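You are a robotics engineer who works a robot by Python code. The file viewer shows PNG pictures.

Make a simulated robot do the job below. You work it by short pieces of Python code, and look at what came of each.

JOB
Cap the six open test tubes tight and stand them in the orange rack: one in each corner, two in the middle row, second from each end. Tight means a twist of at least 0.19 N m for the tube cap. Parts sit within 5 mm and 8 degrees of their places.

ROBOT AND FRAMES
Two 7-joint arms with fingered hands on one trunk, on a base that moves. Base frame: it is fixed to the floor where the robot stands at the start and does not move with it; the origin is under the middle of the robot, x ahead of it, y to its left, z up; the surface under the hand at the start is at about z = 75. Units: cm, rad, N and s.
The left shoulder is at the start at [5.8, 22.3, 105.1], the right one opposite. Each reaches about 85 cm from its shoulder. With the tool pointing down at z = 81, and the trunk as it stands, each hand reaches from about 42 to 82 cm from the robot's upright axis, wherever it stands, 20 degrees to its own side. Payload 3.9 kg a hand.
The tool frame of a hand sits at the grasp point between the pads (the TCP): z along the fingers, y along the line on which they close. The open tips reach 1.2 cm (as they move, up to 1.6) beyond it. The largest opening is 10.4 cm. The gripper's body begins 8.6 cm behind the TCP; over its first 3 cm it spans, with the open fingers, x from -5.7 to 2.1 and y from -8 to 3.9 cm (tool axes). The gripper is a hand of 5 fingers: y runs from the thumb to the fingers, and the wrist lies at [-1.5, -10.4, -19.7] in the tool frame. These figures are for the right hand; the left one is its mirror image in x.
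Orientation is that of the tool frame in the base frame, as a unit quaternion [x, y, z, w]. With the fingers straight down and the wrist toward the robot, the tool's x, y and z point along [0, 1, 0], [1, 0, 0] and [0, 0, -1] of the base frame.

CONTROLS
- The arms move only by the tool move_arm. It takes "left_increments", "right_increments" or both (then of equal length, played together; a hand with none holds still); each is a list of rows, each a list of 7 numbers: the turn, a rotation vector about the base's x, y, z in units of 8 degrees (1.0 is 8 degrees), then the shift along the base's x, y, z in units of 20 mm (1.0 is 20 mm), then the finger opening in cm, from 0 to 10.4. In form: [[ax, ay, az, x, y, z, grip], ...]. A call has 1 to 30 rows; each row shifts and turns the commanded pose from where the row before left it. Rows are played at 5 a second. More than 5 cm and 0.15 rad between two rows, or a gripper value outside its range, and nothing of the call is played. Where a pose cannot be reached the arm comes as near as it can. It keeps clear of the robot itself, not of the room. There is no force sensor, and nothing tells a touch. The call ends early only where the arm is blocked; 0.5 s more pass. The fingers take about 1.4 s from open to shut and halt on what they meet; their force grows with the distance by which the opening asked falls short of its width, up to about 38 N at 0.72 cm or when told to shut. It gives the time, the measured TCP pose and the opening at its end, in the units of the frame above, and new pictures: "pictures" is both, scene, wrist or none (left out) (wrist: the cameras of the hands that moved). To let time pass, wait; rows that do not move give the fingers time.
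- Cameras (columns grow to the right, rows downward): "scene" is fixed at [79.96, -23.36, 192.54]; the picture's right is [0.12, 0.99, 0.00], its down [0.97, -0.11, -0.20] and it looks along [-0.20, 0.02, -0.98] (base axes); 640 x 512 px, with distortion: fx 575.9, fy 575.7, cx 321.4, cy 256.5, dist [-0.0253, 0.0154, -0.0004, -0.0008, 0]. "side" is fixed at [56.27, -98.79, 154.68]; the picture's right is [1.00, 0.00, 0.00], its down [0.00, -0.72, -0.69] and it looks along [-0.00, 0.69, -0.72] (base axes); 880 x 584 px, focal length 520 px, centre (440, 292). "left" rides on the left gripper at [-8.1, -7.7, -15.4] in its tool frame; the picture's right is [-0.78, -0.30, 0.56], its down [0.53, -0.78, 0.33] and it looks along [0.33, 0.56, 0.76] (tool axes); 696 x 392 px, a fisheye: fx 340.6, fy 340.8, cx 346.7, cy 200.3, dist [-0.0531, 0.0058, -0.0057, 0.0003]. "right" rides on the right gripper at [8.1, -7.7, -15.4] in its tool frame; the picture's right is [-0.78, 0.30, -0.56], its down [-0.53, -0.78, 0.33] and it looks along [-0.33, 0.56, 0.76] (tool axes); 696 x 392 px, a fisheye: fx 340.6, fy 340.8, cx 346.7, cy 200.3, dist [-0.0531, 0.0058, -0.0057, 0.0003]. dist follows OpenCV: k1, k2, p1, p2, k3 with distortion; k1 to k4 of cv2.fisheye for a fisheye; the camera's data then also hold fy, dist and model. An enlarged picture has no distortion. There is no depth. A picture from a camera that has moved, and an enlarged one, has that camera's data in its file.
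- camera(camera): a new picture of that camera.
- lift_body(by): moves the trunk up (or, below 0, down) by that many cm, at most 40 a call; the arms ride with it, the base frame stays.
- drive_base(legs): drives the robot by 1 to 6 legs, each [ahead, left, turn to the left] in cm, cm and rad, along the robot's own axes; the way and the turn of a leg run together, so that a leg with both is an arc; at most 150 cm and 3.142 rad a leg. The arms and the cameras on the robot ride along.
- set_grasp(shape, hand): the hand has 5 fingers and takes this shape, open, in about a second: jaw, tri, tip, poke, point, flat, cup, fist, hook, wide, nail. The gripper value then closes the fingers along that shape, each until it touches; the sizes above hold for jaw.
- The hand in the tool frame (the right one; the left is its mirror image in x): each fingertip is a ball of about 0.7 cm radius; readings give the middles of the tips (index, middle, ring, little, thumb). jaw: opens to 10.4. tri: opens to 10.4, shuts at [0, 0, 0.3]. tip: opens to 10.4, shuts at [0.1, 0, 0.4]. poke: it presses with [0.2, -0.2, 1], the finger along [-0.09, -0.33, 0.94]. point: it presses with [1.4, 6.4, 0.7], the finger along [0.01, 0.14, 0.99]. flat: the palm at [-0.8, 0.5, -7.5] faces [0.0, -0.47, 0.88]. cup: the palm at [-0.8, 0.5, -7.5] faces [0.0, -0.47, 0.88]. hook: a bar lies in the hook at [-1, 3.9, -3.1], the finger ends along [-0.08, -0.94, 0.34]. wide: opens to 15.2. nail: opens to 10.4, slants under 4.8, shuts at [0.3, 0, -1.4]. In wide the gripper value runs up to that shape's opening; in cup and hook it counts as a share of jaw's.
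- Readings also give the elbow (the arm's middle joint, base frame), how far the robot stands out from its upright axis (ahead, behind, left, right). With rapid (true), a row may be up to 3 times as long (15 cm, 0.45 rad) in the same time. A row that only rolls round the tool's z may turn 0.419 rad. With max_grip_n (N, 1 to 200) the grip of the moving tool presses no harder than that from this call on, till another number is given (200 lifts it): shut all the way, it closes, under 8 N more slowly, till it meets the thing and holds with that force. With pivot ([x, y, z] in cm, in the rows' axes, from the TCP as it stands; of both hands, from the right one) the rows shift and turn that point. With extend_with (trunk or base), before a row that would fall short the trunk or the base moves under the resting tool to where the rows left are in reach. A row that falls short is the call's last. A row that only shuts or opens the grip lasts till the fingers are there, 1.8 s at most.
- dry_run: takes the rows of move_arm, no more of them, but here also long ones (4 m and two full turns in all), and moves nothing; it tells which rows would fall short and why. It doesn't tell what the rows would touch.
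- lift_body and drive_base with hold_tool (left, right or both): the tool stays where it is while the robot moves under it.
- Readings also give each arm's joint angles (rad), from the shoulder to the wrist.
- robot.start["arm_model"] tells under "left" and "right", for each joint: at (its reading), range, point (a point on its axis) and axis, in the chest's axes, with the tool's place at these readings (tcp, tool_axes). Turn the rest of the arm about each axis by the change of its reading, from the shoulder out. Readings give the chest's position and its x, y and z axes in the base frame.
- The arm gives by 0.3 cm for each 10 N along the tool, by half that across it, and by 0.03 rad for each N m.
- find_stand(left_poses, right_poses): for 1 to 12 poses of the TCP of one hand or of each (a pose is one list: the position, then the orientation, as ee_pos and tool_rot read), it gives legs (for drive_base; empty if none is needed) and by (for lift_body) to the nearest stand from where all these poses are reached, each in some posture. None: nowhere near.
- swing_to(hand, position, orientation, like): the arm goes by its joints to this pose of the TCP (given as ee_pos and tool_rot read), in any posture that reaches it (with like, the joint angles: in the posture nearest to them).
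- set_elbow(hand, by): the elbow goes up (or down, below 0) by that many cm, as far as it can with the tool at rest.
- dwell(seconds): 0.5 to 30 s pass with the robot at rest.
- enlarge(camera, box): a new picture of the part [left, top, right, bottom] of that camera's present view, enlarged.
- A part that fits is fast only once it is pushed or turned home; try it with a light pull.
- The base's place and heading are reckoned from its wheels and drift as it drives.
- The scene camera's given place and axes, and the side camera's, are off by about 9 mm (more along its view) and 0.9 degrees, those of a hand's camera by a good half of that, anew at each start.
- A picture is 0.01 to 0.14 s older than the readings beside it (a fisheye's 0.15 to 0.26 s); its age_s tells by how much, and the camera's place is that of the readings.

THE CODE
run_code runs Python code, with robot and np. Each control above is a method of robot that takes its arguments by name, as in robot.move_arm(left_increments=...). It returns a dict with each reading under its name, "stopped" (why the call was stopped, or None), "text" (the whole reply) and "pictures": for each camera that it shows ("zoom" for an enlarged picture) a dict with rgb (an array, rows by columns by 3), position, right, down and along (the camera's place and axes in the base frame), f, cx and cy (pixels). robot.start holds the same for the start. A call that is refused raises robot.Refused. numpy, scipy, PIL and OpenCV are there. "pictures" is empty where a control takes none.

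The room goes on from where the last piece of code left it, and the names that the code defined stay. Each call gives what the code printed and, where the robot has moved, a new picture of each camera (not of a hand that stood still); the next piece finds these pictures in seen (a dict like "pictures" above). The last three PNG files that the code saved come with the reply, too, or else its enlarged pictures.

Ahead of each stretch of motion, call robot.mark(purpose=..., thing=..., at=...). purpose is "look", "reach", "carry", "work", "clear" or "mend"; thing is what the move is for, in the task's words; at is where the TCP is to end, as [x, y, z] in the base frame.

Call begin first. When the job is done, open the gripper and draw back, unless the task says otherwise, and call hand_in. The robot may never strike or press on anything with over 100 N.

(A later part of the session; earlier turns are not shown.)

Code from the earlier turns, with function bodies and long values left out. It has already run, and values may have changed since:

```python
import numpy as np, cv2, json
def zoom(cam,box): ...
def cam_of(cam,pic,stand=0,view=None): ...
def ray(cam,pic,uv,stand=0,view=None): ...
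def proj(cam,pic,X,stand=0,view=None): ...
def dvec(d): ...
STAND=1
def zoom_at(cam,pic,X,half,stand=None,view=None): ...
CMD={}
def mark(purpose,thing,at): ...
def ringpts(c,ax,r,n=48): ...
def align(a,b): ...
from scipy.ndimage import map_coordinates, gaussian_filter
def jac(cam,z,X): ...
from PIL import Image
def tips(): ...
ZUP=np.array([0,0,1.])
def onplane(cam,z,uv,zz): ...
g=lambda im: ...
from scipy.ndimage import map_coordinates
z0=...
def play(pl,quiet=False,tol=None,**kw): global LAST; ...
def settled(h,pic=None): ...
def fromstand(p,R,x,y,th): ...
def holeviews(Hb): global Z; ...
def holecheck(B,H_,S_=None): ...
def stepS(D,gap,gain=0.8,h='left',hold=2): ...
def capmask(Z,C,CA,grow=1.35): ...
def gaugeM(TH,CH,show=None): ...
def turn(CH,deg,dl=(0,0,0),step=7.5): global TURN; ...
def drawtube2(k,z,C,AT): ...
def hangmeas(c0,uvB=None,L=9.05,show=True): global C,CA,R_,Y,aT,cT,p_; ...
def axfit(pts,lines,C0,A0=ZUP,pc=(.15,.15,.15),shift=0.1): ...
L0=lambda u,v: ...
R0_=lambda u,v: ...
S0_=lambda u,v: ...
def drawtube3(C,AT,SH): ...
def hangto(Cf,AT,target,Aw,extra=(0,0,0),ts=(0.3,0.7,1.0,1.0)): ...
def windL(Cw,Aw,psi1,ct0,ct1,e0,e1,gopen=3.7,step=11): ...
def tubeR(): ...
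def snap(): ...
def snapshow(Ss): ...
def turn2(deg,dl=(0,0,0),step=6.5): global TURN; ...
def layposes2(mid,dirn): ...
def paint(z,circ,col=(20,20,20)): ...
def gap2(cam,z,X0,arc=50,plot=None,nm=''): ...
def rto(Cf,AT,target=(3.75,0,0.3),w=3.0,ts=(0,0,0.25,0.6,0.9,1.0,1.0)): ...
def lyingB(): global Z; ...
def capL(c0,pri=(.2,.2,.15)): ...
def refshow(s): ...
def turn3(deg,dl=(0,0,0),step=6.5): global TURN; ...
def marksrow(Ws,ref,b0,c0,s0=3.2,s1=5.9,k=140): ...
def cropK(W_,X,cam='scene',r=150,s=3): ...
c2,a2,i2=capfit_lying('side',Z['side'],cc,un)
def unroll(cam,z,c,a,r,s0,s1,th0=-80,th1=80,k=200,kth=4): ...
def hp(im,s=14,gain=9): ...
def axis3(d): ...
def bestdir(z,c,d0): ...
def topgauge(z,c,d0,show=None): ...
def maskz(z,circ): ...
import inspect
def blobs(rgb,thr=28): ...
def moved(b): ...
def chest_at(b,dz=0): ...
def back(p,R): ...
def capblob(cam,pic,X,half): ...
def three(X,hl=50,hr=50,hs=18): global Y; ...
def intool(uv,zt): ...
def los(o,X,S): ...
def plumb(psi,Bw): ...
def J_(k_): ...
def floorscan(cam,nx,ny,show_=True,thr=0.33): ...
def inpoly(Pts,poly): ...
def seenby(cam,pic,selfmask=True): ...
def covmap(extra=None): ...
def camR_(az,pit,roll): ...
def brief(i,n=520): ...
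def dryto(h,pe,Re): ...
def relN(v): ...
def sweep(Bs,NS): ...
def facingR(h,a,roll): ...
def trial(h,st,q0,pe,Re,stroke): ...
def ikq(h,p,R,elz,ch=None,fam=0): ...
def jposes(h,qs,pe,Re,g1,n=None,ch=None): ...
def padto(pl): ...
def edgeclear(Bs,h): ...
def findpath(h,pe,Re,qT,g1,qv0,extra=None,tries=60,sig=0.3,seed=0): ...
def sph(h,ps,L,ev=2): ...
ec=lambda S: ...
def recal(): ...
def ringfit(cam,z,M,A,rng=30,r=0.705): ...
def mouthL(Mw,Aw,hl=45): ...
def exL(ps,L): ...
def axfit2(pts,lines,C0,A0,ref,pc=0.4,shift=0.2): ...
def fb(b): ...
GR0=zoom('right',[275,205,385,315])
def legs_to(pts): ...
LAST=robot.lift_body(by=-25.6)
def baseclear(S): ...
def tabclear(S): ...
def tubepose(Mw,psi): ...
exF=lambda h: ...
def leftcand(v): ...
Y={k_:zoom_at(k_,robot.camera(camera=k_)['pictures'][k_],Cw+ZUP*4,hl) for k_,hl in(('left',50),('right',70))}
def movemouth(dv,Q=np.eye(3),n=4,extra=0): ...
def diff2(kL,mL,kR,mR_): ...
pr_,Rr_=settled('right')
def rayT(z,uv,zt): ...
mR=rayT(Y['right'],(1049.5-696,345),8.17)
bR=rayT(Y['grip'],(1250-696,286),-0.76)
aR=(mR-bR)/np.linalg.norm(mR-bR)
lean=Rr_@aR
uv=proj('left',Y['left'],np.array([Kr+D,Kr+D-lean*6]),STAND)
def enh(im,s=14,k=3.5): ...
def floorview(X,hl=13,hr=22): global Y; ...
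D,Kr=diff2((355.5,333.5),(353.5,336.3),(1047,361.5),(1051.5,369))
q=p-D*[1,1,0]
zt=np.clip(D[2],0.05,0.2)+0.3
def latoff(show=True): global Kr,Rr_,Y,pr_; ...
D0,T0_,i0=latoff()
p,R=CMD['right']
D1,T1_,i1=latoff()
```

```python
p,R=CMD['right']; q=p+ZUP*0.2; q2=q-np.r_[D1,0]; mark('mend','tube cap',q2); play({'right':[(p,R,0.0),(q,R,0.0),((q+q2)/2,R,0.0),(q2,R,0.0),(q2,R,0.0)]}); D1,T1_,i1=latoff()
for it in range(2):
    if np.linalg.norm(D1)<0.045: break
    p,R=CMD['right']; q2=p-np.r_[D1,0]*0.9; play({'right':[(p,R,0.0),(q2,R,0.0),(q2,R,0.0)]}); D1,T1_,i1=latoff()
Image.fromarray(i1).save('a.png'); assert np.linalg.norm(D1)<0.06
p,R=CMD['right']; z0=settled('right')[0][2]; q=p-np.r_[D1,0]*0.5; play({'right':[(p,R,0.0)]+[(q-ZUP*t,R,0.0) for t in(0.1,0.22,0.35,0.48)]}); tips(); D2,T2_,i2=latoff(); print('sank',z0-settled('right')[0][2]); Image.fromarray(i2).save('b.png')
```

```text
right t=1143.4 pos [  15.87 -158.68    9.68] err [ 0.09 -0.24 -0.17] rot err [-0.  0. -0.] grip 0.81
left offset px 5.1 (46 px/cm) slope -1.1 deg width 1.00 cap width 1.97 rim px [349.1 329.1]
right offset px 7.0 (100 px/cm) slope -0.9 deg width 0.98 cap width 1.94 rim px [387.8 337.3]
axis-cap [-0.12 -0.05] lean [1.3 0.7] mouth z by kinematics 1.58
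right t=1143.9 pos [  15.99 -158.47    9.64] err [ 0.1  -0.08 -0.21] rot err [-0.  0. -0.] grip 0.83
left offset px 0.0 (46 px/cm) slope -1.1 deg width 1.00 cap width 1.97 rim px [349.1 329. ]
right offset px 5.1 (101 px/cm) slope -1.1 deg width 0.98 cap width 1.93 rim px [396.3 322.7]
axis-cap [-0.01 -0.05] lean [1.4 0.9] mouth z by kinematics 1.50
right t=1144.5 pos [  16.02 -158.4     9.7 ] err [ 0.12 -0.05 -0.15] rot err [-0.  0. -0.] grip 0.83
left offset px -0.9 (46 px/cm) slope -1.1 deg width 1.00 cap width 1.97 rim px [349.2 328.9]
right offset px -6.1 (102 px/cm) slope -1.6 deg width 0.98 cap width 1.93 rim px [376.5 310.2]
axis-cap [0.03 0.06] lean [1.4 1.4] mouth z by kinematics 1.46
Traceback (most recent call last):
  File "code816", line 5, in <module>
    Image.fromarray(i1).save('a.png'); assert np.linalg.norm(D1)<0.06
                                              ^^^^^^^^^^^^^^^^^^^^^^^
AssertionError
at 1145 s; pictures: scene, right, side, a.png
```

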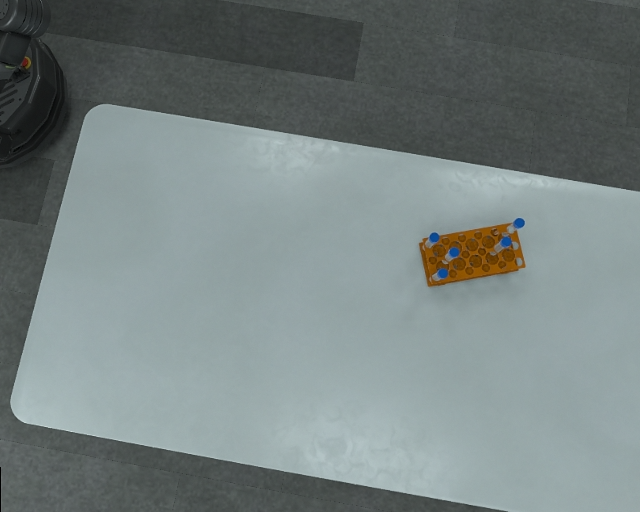

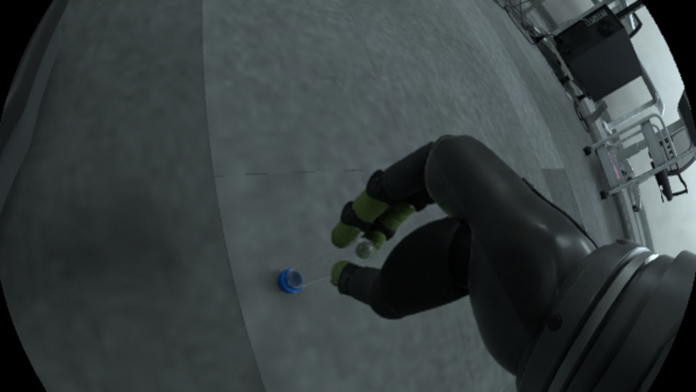

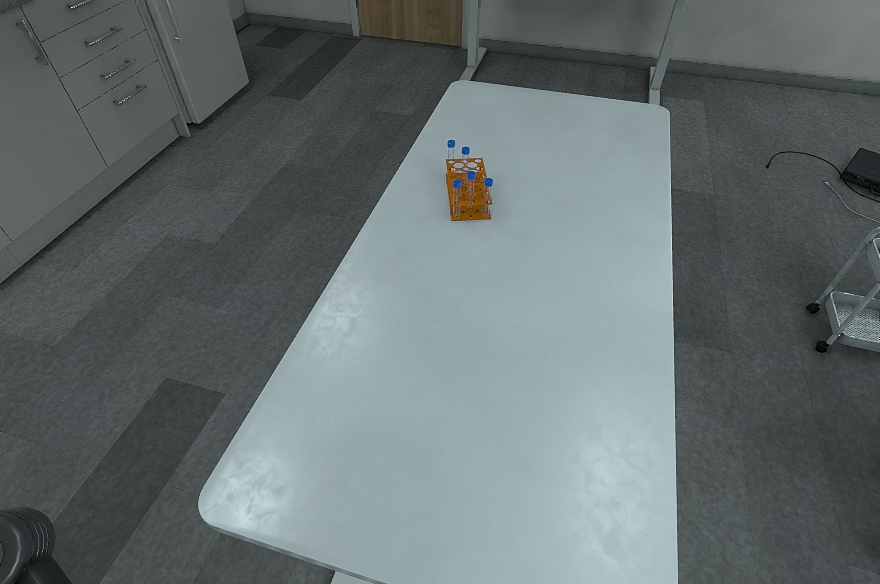

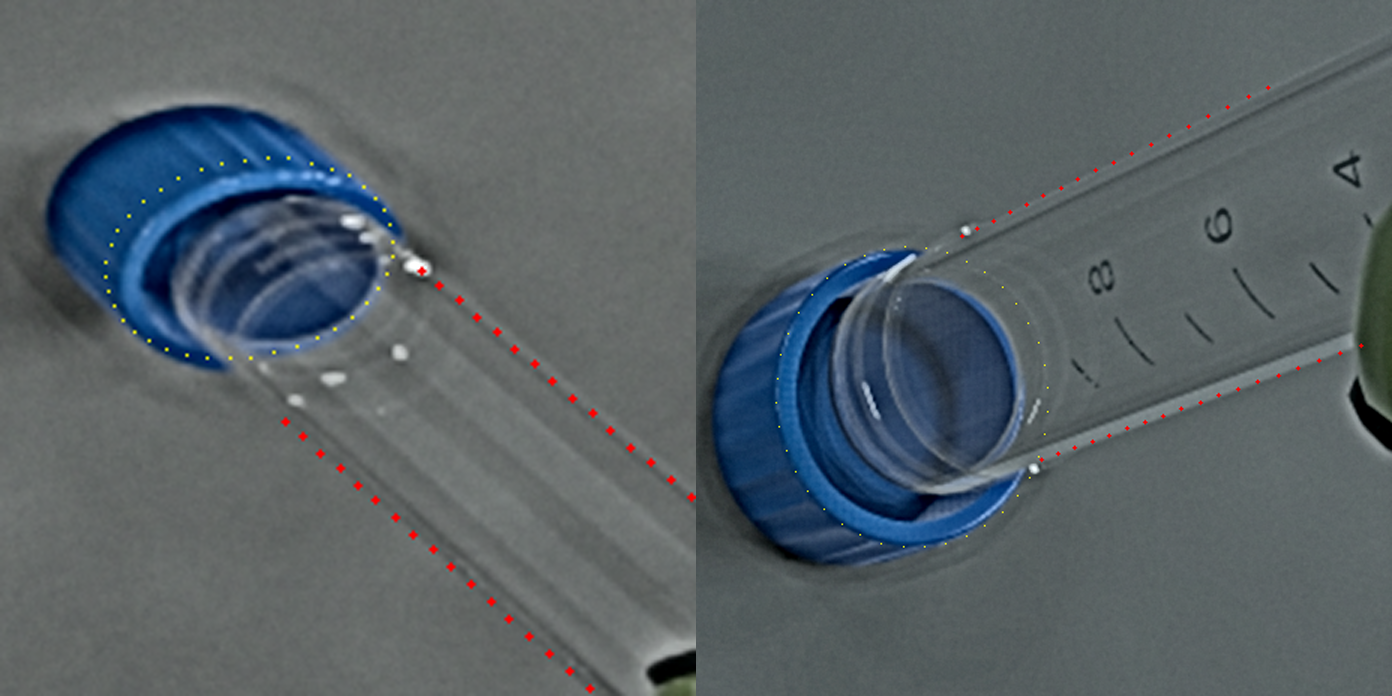

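```python
def stepF(D,dz,gain):
    p,R=CMD['right']; q=p-np.r_[D,0]*gain; n=max(1,int(np.ceil(abs(dz)/0.14))); play({'right':[(p,R,0.0)]+[(q-ZUP*dz*(i+1)/n,R,0.0) for i in range(n)]+[(q-ZUP*dz,R,0.0)]}); return latoff()
zc0=CMD['right'][0][2]; D1,T1_,i1=stepF(D1,0.16,0.7)
for it in range(3):
    if np.linalg.norm(D1)<0.05: break
    D1,T1_,i1=stepF(D1,0.0,0.6)
Image.fromarray(i1).save('a.png'); assert np.linalg.norm(D1)<0.06
z0=settled('right')[0][2]; D2,T2_,i2=stepF(D1,0.42,0.4); tips(); print('sank',z0-settled('right')[0][2]); Image.fromarray(i2).save('b.png')
```

```text
right t=1145.2 pos [  16.11 -158.33    9.54] err [ 0.23  0.06 -0.15] rot err [-0.  0. -0.] grip 0.83
left offset px -1.8 (46 px/cm) slope -1.4 deg width 1.00 cap width 1.97 rim px [349.3 328.9]
right offset px -6.1 (102 px/cm) slope -1.4 deg width 0.98 cap width 1.93 rim px [383.8 328.5]
axis-cap [0.05 0.05] lean [1.6 1.1] mouth z by kinematics 1.36
right t=1145.7 pos [  16.09 -158.34    9.54] err [ 0.24  0.08 -0.15] rot err [-0.  0. -0.] grip 0.83
left offset px -4.1 (46 px/cm) slope -1.4 deg width 1.00 cap width 1.97 rim px [349.5 328.7]
right offset px -8.1 (102 px/cm) slope -1.1 deg width 0.98 cap width 1.94 rim px [375.3 337.8]
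axis-cap [0.1  0.06] lean [1.6 0.9] mouth z by kinematics 1.35
right t=1146.2 pos [  15.95 -158.51    9.51] err [ 0.16 -0.06 -0.18] rot err [-0.  0. -0.] grip 0.83
left offset px -0.5 (46 px/cm) slope -1.1 deg width 1.00 cap width 1.97 rim px [349.4 328.8]
right offset px -3.0 (101 px/cm) slope -1.4 deg width 1.00 cap width 1.94 rim px [387.4 341. ]
axis-cap [0.02 0.03] lean [1.4 1.2] mouth z by kinematics 1.39
right t=1147.1 pos [  15.9  -158.62    9.41] err [ 0.12 -0.15  0.14] rot err [-0.  0. -0.] grip 0.92
left offset px 2.8 (46 px/cm) slope -0.9 deg width 1.00 cap width 1.97 rim px [365.5 335.8]
right offset px 16.3 (102 px/cm) slope -3.4 deg width 1.00 cap width 1.95 rim px [394.9 384.1]
axis-cap [-0.09 -0.15] lean [1.6 3.2] mouth z by kinematics 1.07
left w 3.52 [[-0.89, 2.47, 0.43], [0.9, 2.5, 0.47], [-0.02, -2.51, 0.25]]
right w 0.92 [[0.91, 0.91, 0.36], [-0.86, 1.09, 0.44], [0.06, -1.06, 0.28]]
sank 0.31993931497813044
at 1148 s; pictures: scene, right, side, a.png, b.png
```

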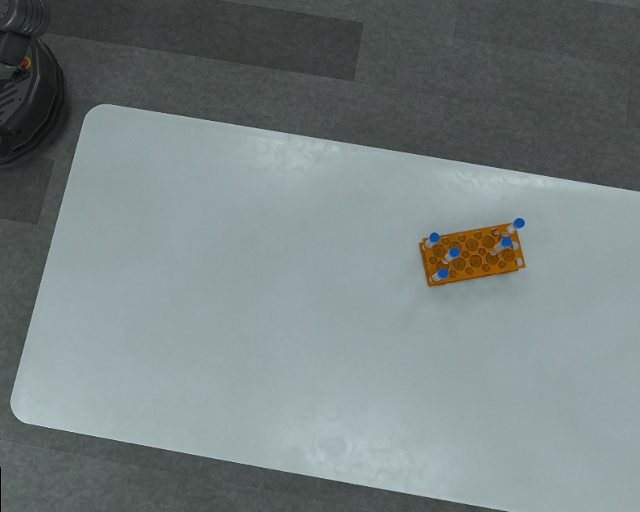

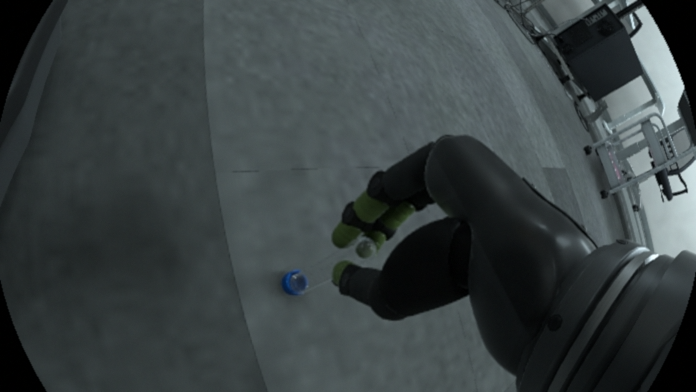

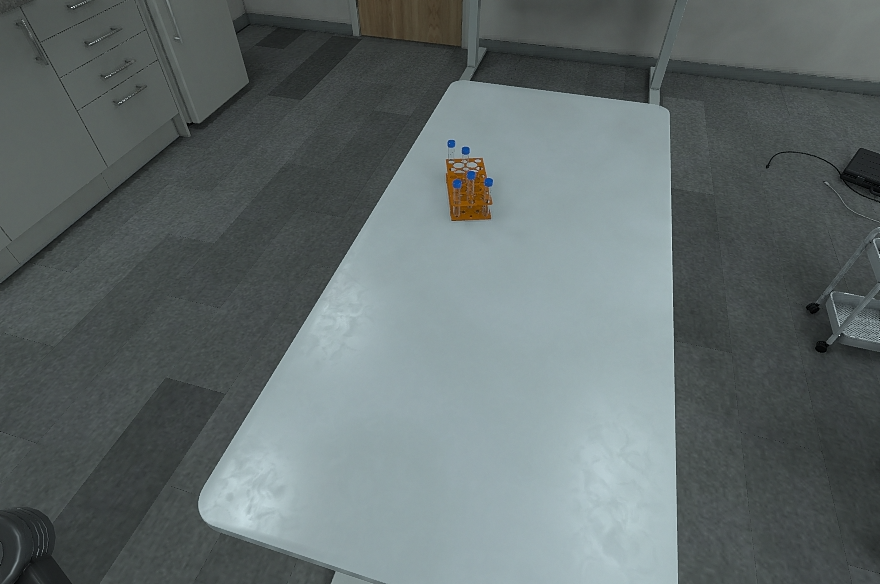

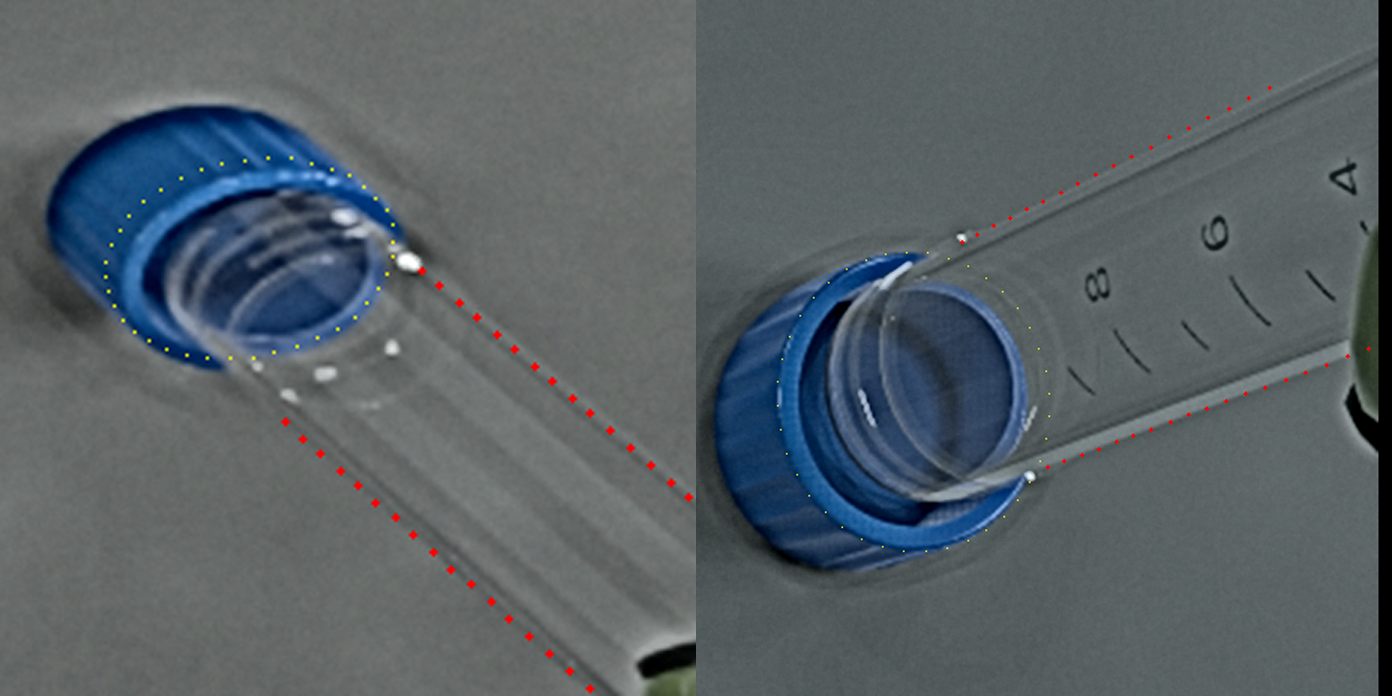

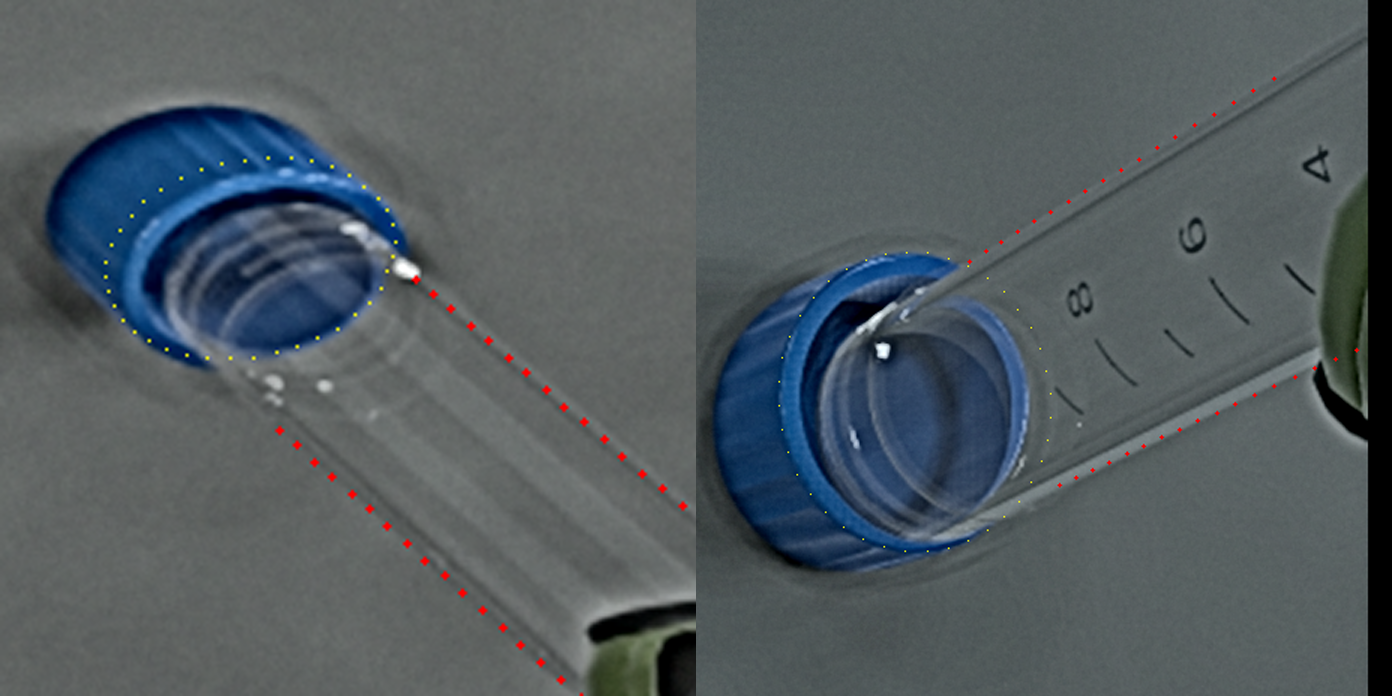

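```python
p,R=CMD['right']; mark('mend','tube cap',p+ZUP*1.1); play({'right':[(p,R,0.0),(p+ZUP*0.3,R,0.0),(p+ZUP*0.7,R,0.0),(p+ZUP*1.1,R,0.0)]}); tips()
pr_,Rr_=settled('right'); floorview(Kr+[0.1,-0.5,0.3],hl=13,hr=24); print(pr_,LAST['right_joint angles'])
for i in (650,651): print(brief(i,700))
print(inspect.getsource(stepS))
```

```text
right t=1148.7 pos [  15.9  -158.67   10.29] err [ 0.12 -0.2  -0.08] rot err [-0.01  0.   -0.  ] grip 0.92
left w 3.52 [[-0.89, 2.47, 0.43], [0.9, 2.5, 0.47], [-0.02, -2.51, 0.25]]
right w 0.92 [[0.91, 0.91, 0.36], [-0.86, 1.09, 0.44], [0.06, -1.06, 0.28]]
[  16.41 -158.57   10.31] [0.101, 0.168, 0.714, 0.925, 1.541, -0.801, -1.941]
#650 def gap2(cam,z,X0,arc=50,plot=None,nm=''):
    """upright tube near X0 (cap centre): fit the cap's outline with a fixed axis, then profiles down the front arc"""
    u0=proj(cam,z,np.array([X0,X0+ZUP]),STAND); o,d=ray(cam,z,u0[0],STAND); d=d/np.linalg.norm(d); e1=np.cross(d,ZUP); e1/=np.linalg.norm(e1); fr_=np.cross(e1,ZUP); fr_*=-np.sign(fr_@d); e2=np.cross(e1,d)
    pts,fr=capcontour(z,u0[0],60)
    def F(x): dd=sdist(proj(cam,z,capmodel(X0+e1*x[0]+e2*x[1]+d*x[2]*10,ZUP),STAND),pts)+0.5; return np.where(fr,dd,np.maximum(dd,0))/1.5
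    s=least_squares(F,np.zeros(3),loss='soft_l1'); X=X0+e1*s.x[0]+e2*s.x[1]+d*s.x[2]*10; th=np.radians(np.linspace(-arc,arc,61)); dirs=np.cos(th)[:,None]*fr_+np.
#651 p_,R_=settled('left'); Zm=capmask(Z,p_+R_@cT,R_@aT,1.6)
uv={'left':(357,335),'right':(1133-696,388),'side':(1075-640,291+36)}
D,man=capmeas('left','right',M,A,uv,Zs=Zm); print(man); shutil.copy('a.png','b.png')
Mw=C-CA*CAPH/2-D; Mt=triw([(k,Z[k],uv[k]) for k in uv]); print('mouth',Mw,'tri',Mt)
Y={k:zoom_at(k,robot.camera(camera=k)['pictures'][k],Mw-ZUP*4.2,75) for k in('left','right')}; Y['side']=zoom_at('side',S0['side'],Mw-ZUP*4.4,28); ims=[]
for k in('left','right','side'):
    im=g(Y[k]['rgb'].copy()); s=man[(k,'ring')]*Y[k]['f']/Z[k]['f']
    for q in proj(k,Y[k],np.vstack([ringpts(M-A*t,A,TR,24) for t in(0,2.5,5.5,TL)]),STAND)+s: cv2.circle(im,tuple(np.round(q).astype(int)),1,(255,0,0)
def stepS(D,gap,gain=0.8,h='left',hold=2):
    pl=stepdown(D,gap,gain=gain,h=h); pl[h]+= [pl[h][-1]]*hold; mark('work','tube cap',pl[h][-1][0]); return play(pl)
at 1149 s; pictures: scene, right, side, a.png, b.png
```

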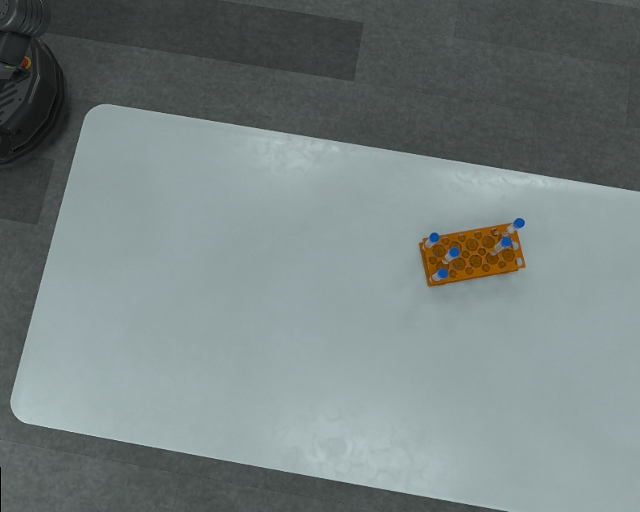

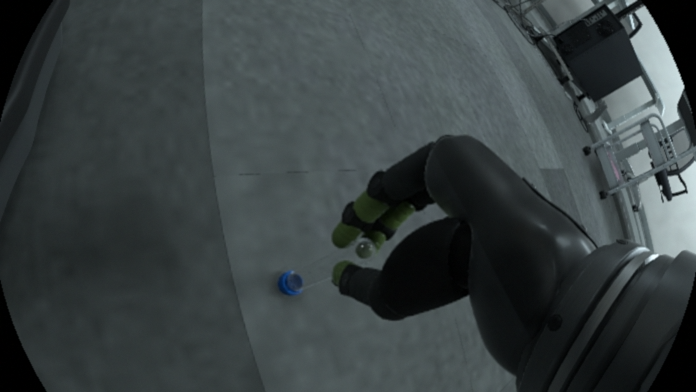

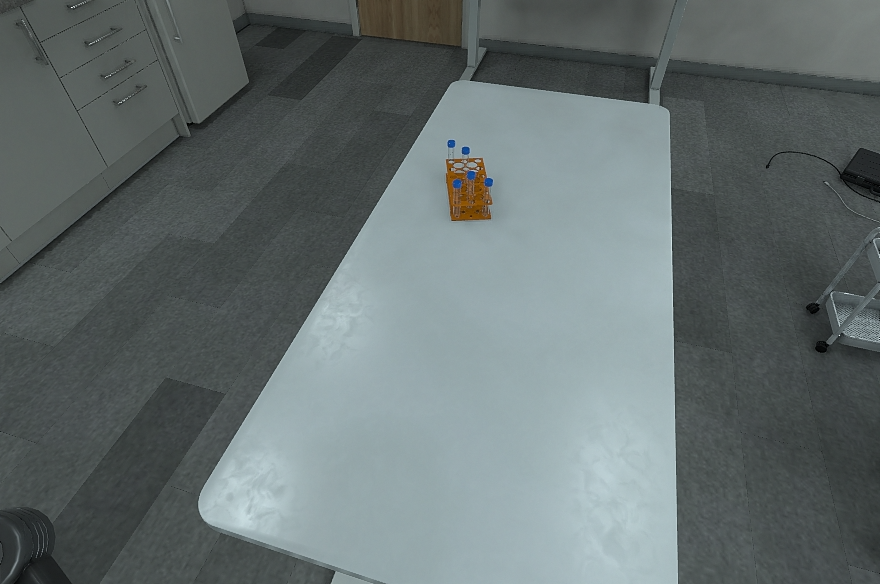

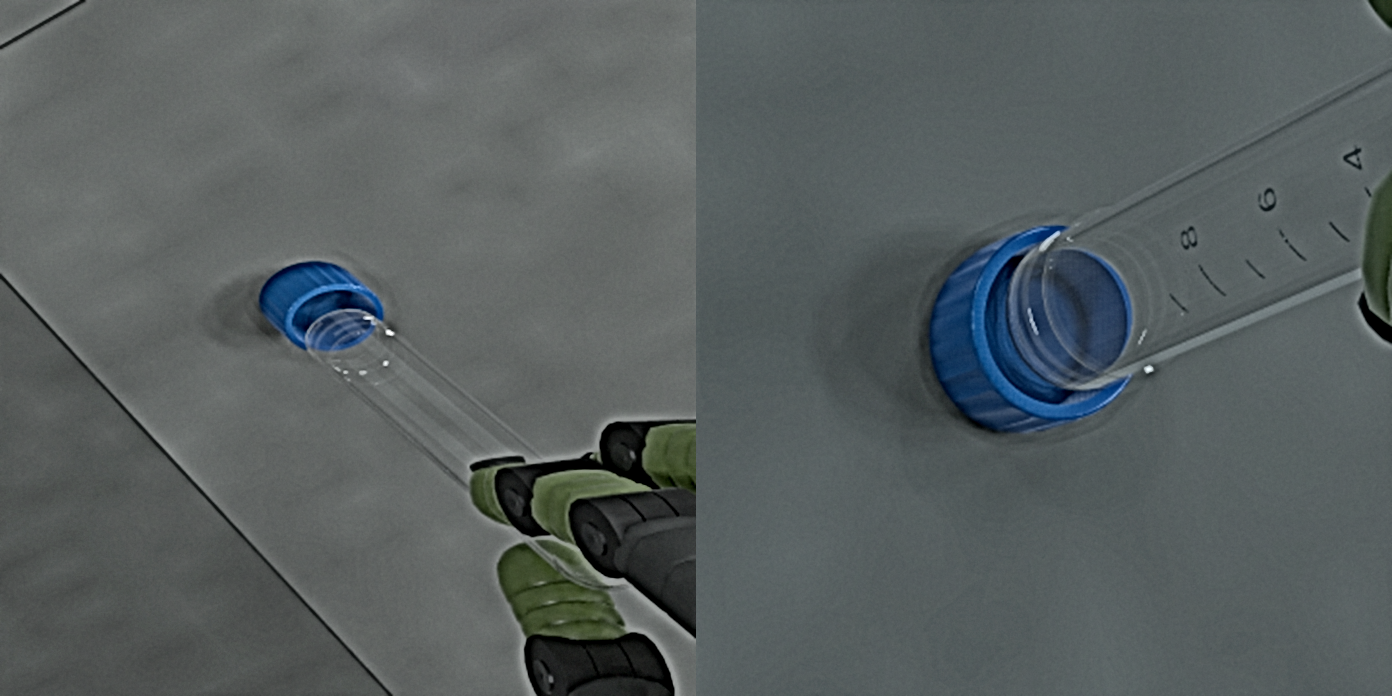

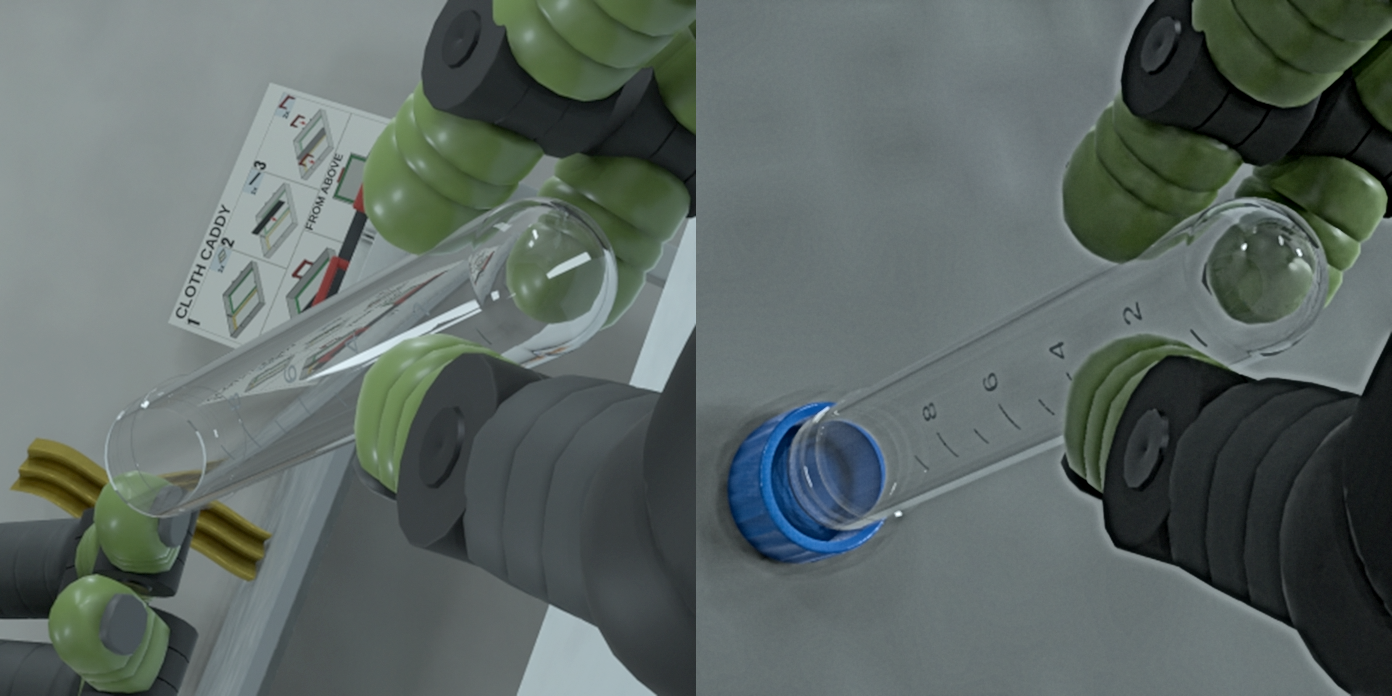

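```python
D,Kr=diff2((334.5,319),(343,335),(1056,322.5),(1071.5,316.5)); mR=rayT(Y['right'],(1071.5-696,316.5),8.12); bR=rayT(Y['grip'],(1253-696,279),-0.81); aR=(mR-bR)/np.linalg.norm(mR-bR); print(mR,bR,'kin. mouth-rim',pr_+Rr_@mR-Kr)
s_=inspect.getsource(latoff).replace('def latoff(show=True):','def latoffA(A):').replace('Xs=Kr+ZUP*ts[:,None]','Xs=Kr+A*ts[:,None]').replace('np.arange(-0.3,0.3,0.01)','np.arange(-0.55,0.55,0.012)').replace('for w in(0.98,1.0,1.02,1.04)','for w in(0.97,1.0,1.03)').replace("rows.append(","CP[k_]=c0; rows.append("); CP={}; exec(s_)
dT=dvec(168); A14=ZUP*np.cos(np.radians(14))+dT*np.sin(np.radians(14)); Dk=(D+(pr_+Rr_@mR-Kr))/2
movemouth(-Dk-dT*0.2+ZUP*0.5,align(Rr_@aR,-A14),n=4,extra=1); print(LAST['right_joint angles']); D1,T1_,i1=latoffA(A14); Image.fromarray(i1).save('a.png')
err=np.r_[D1,0]+dT*0.3; h_=(pr_+Rr_@mR)[2]-1.17; print('error',err,'height',h_); assert np.linalg.norm(err)<0.35 and 0.25<h_<0.75
dz=(h_+0.5)/2; p,R=CMD['right']; q=p-err*0.9-A14/A14[2]*dz; play({'right':[(p,R,0.0),(p-err*0.9,R,0.0)]+[(p-err*0.9-A14/A14[2]*dz*t,R,0.0) for t in(0.3,0.6,0.85,1,1)]}); D2,T2_,i2=latoffA(A14); tips(); Image.fromarray(i2).save('b.png')
```

```text
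rim [  16.67 -159.06    1.11] mouth-rim [-0.11  0.03  0.6 ] resid [ 1.3 -0.2 -0.7 -0.1] px per cm up [24.83 22.16] [ 41.3 -14.9]
[-0.34 -0.41  8.12] [-0.21  0.14 -0.81] kin. mouth-rim [-0.34  0.07  1.07]
rows 7 | every row is in reach
right t=1150.4 pos [  14.15 -158.65    9.5 ] err [ 0.15 -0.2  -0.24] rot err [-0.    0.   -0.01] grip 0.81
left w 3.52 [[-0.89, 2.47, 0.43], [0.9, 2.5, 0.47], [-0.02, -2.51, 0.25]]
right w 0.81 [[0.78, 0.92, 0.36], [-0.9, 1.09, 0.26], [0.09, -1.24, 0.31]]
[0.168, 0.11, 0.944, 0.668, 1.833, -0.984, -2.571]
left offset px -8.8 (46 px/cm) slope 1.6 deg width 1.00 cap width 1.96 rim px [331.1 334.9]
right offset px -16.8 (101 px/cm) slope 0.7 deg width 0.97 cap width 1.97 rim px [350.4 354.5]
axis-cap [0.22 0.14] lean [-1.7 -0.5] mouth z by kinematics 1.70
error [-0.07  0.2   0.  ] height 0.5331568774479782
right t=1151.7 pos [  14.38 -158.92    9.07] err [ 0.19 -0.26 -0.16] rot err [-0.    0.   -0.01] grip 0.81
left offset px -13.2 (46 px/cm) slope 0.7 deg width 0.97 cap width 1.96 rim px [331.7 334.5]
right offset px -1.0 (103 px/cm) slope 1.4 deg width 0.97 cap width 1.96 rim px [355.7 347.1]
axis-cap [ 0.29 -0.03] lean [-0.9 -1.3] mouth z by kinematics 1.28
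left w 3.52 [[-0.89, 2.47, 0.43], [0.9, 2.5, 0.47], [-0.02, -2.51, 0.25]]
right w 0.81 [[0.78, 0.92, 0.36], [-0.9, 1.09, 0.26], [0.09, -1.24, 0.31]]
at 1152 s; pictures: scene, right, side, a.png, b.png
```

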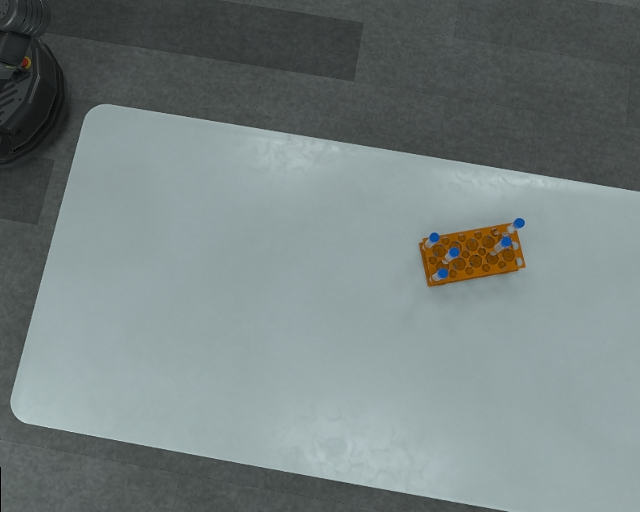

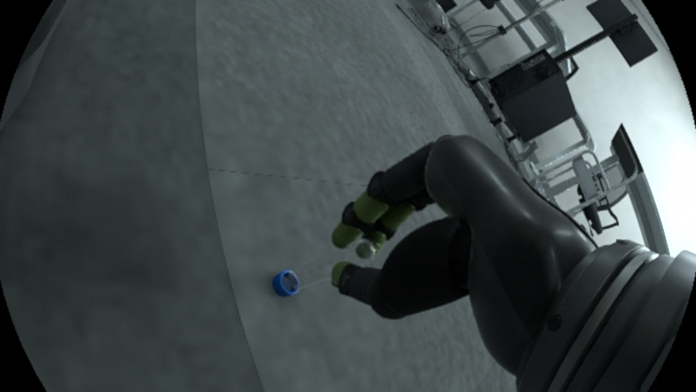

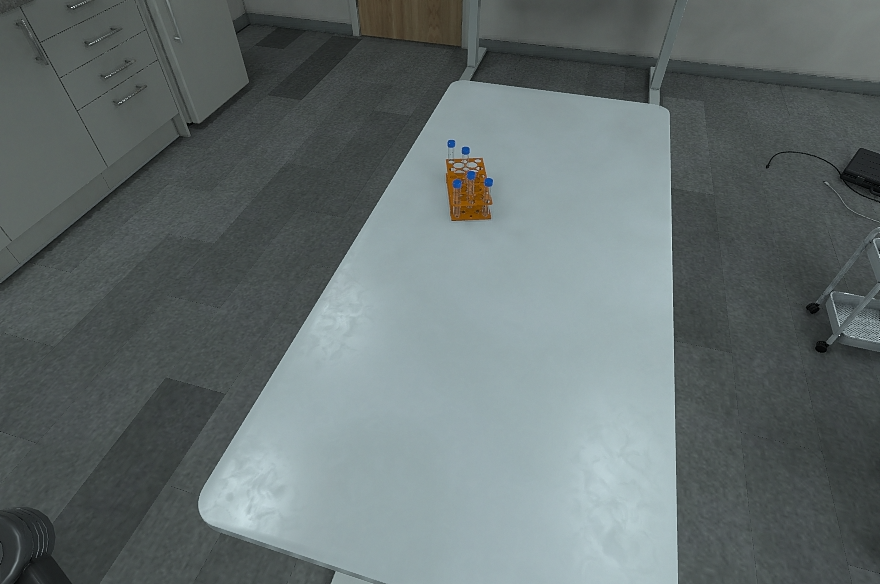

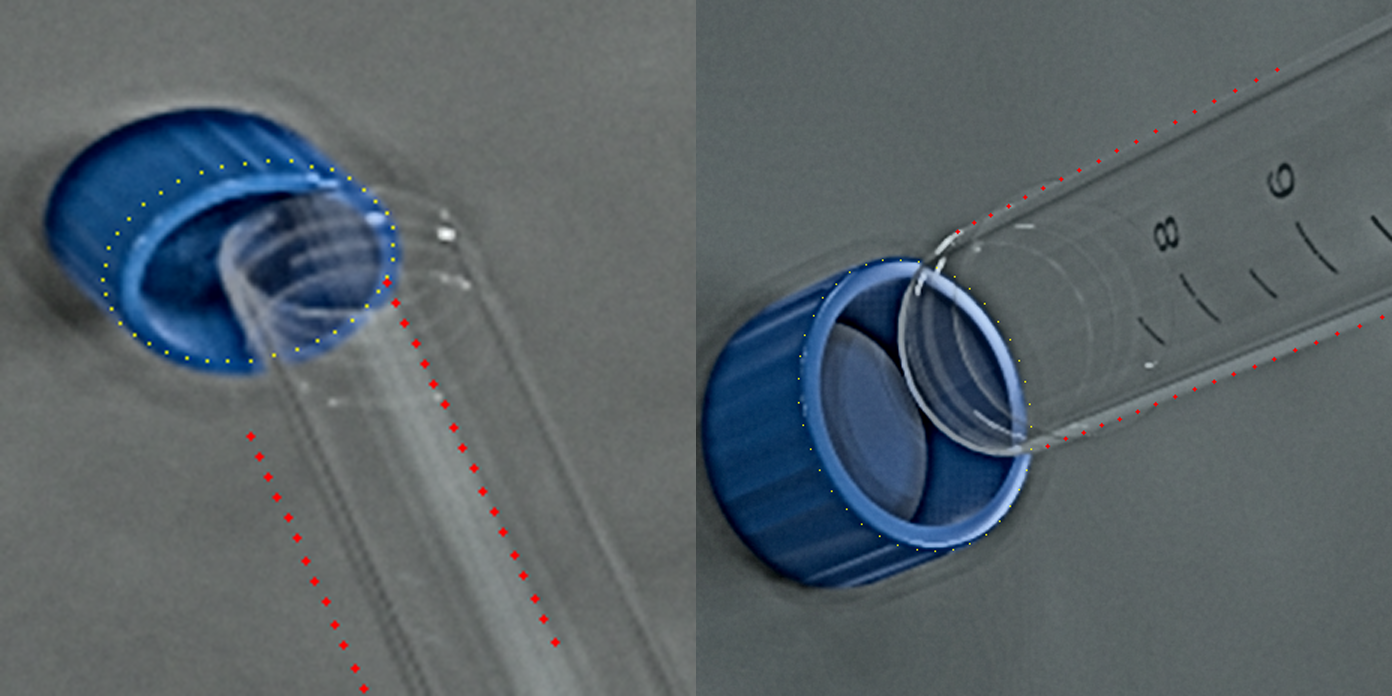

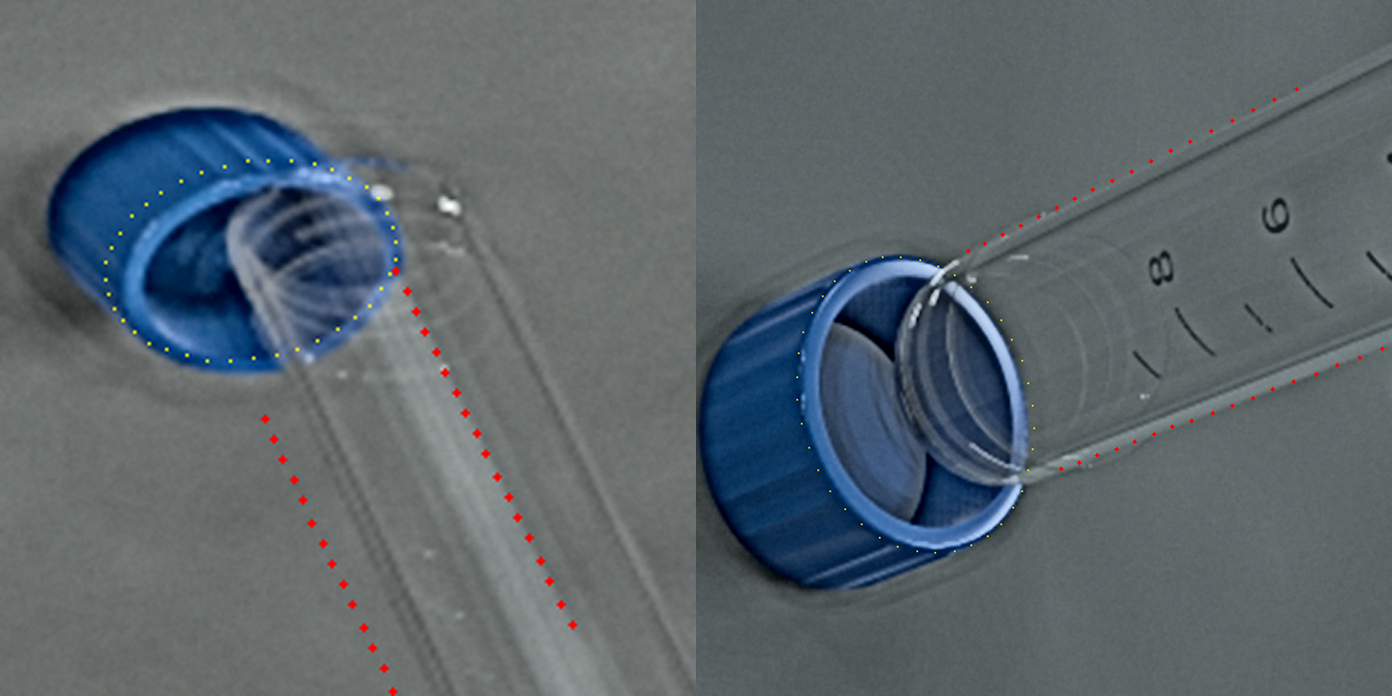

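```python
Jl=jac('left',Y['left'],Kr); Jr=jac('right',Y['right'],Kr); J=np.vstack([Jl,Jr]); b=np.r_[(np.array([337,213])-[263,273.5])/2.9,(np.array([995,364])-[916.5,403.5])/1.5]; D=np.linalg.lstsq(J,b,rcond=None)[0]; print('mouth-rim',D,'along d %.2f'%(D@dT),'resid',(J@D-b).round(1),'kin',pr_+Rr_@mR-Kr)
def cropview(X,name='a.png',hl=13,hr=22):
    global Y,pr_,Rr_
    pr_,Rr_=settled('right'); Y={}; ims=[]
    for k_,h_,h2 in(('left',hl,116),('right',hr,232)):
        z=zoom_at(k_,robot.camera(camera=k_)['pictures'][k_],X,h_); Y[k_]=z; u,v=np.round(proj(k_,z,X,STAND)[0]).astype(int); Y[k_+'o']=np.array([u-h2,v-h2]); Y[k_+'s']=696/(2*h2)
        ims.append(cv2.resize(cv2.copyMakeBorder(enh(z['rgb']),240,240,240,240,cv2.BORDER_CONSTANT)[v+240-h2:v+240+h2,u+240-h2:u+240+h2],(696,696),interpolation=cv2.INTER_CUBIC))
    Image.fromarray(np.hstack(ims)).save(name); print('kin mouth',pr_+Rr_@mR)
def diffc(kL,mL,kR,mR_):
    J=np.vstack([jac('left',Y['left'],Kr),jac('right',Y['right'],Kr)]); b=np.r_[(np.array(mL)-kL)/Y['lefts'],(np.array(mR_)-kR)/Y['rights']]; D=np.linalg.lstsq(J,b,rcond=None)[0]; print('mouth-rim',D,'along d %.2f'%(D@dT),'resid',(J@D-b).round(1)); return D
assert abs(D[2])<0.5 and -1<D@dT<-0.3
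cropview(Kr+ZUP*0.3,'b.png')
p,R=CMD['right']; q1=p-D*[1,1,0]-dT*0.33; q2=q1-ZUP*(D[2]-0.0); q3=q2+dT*0.62
mark('mend','tube cap',q3); play({'right':[(p,R,0.0),((p+q1)/2,R,0.0),(q1,R,0.0),((q1+q2)/2,R,0.0),(q2,R,0.0)]+[(q2+(q3-q2)*t,R,0.0) for t in(0.2,0.4,0.6,0.8,1,1)]}); tips(); cropview(Kr+ZUP*0.3)
```

```text
mouth-rim [ 0.74 -0.05 -0.01] along d -0.73 resid [ 2.5  0.6 -1.4 -0.5] kin [ 0.31 -0.16  0.16]
kin mouth [  16.98 -159.23    1.28]
right t=1153.8 pos [  13.36 -158.66    9.1 ] err [ 0.19 -0.11 -0.13] rot err [-0.    0.   -0.01] grip 0.81
left w 3.52 [[-0.89, 2.47, 0.43], [0.9, 2.5, 0.47], [-0.02, -2.51, 0.25]]
right w 0.81 [[0.78, 0.92, 0.36], [-0.9, 1.09, 0.26], [0.09, -1.24, 0.31]]
kin mouth [  16.08 -159.04    1.24]
at 1154 s; pictures: scene, right, side, b.png, a.png
```

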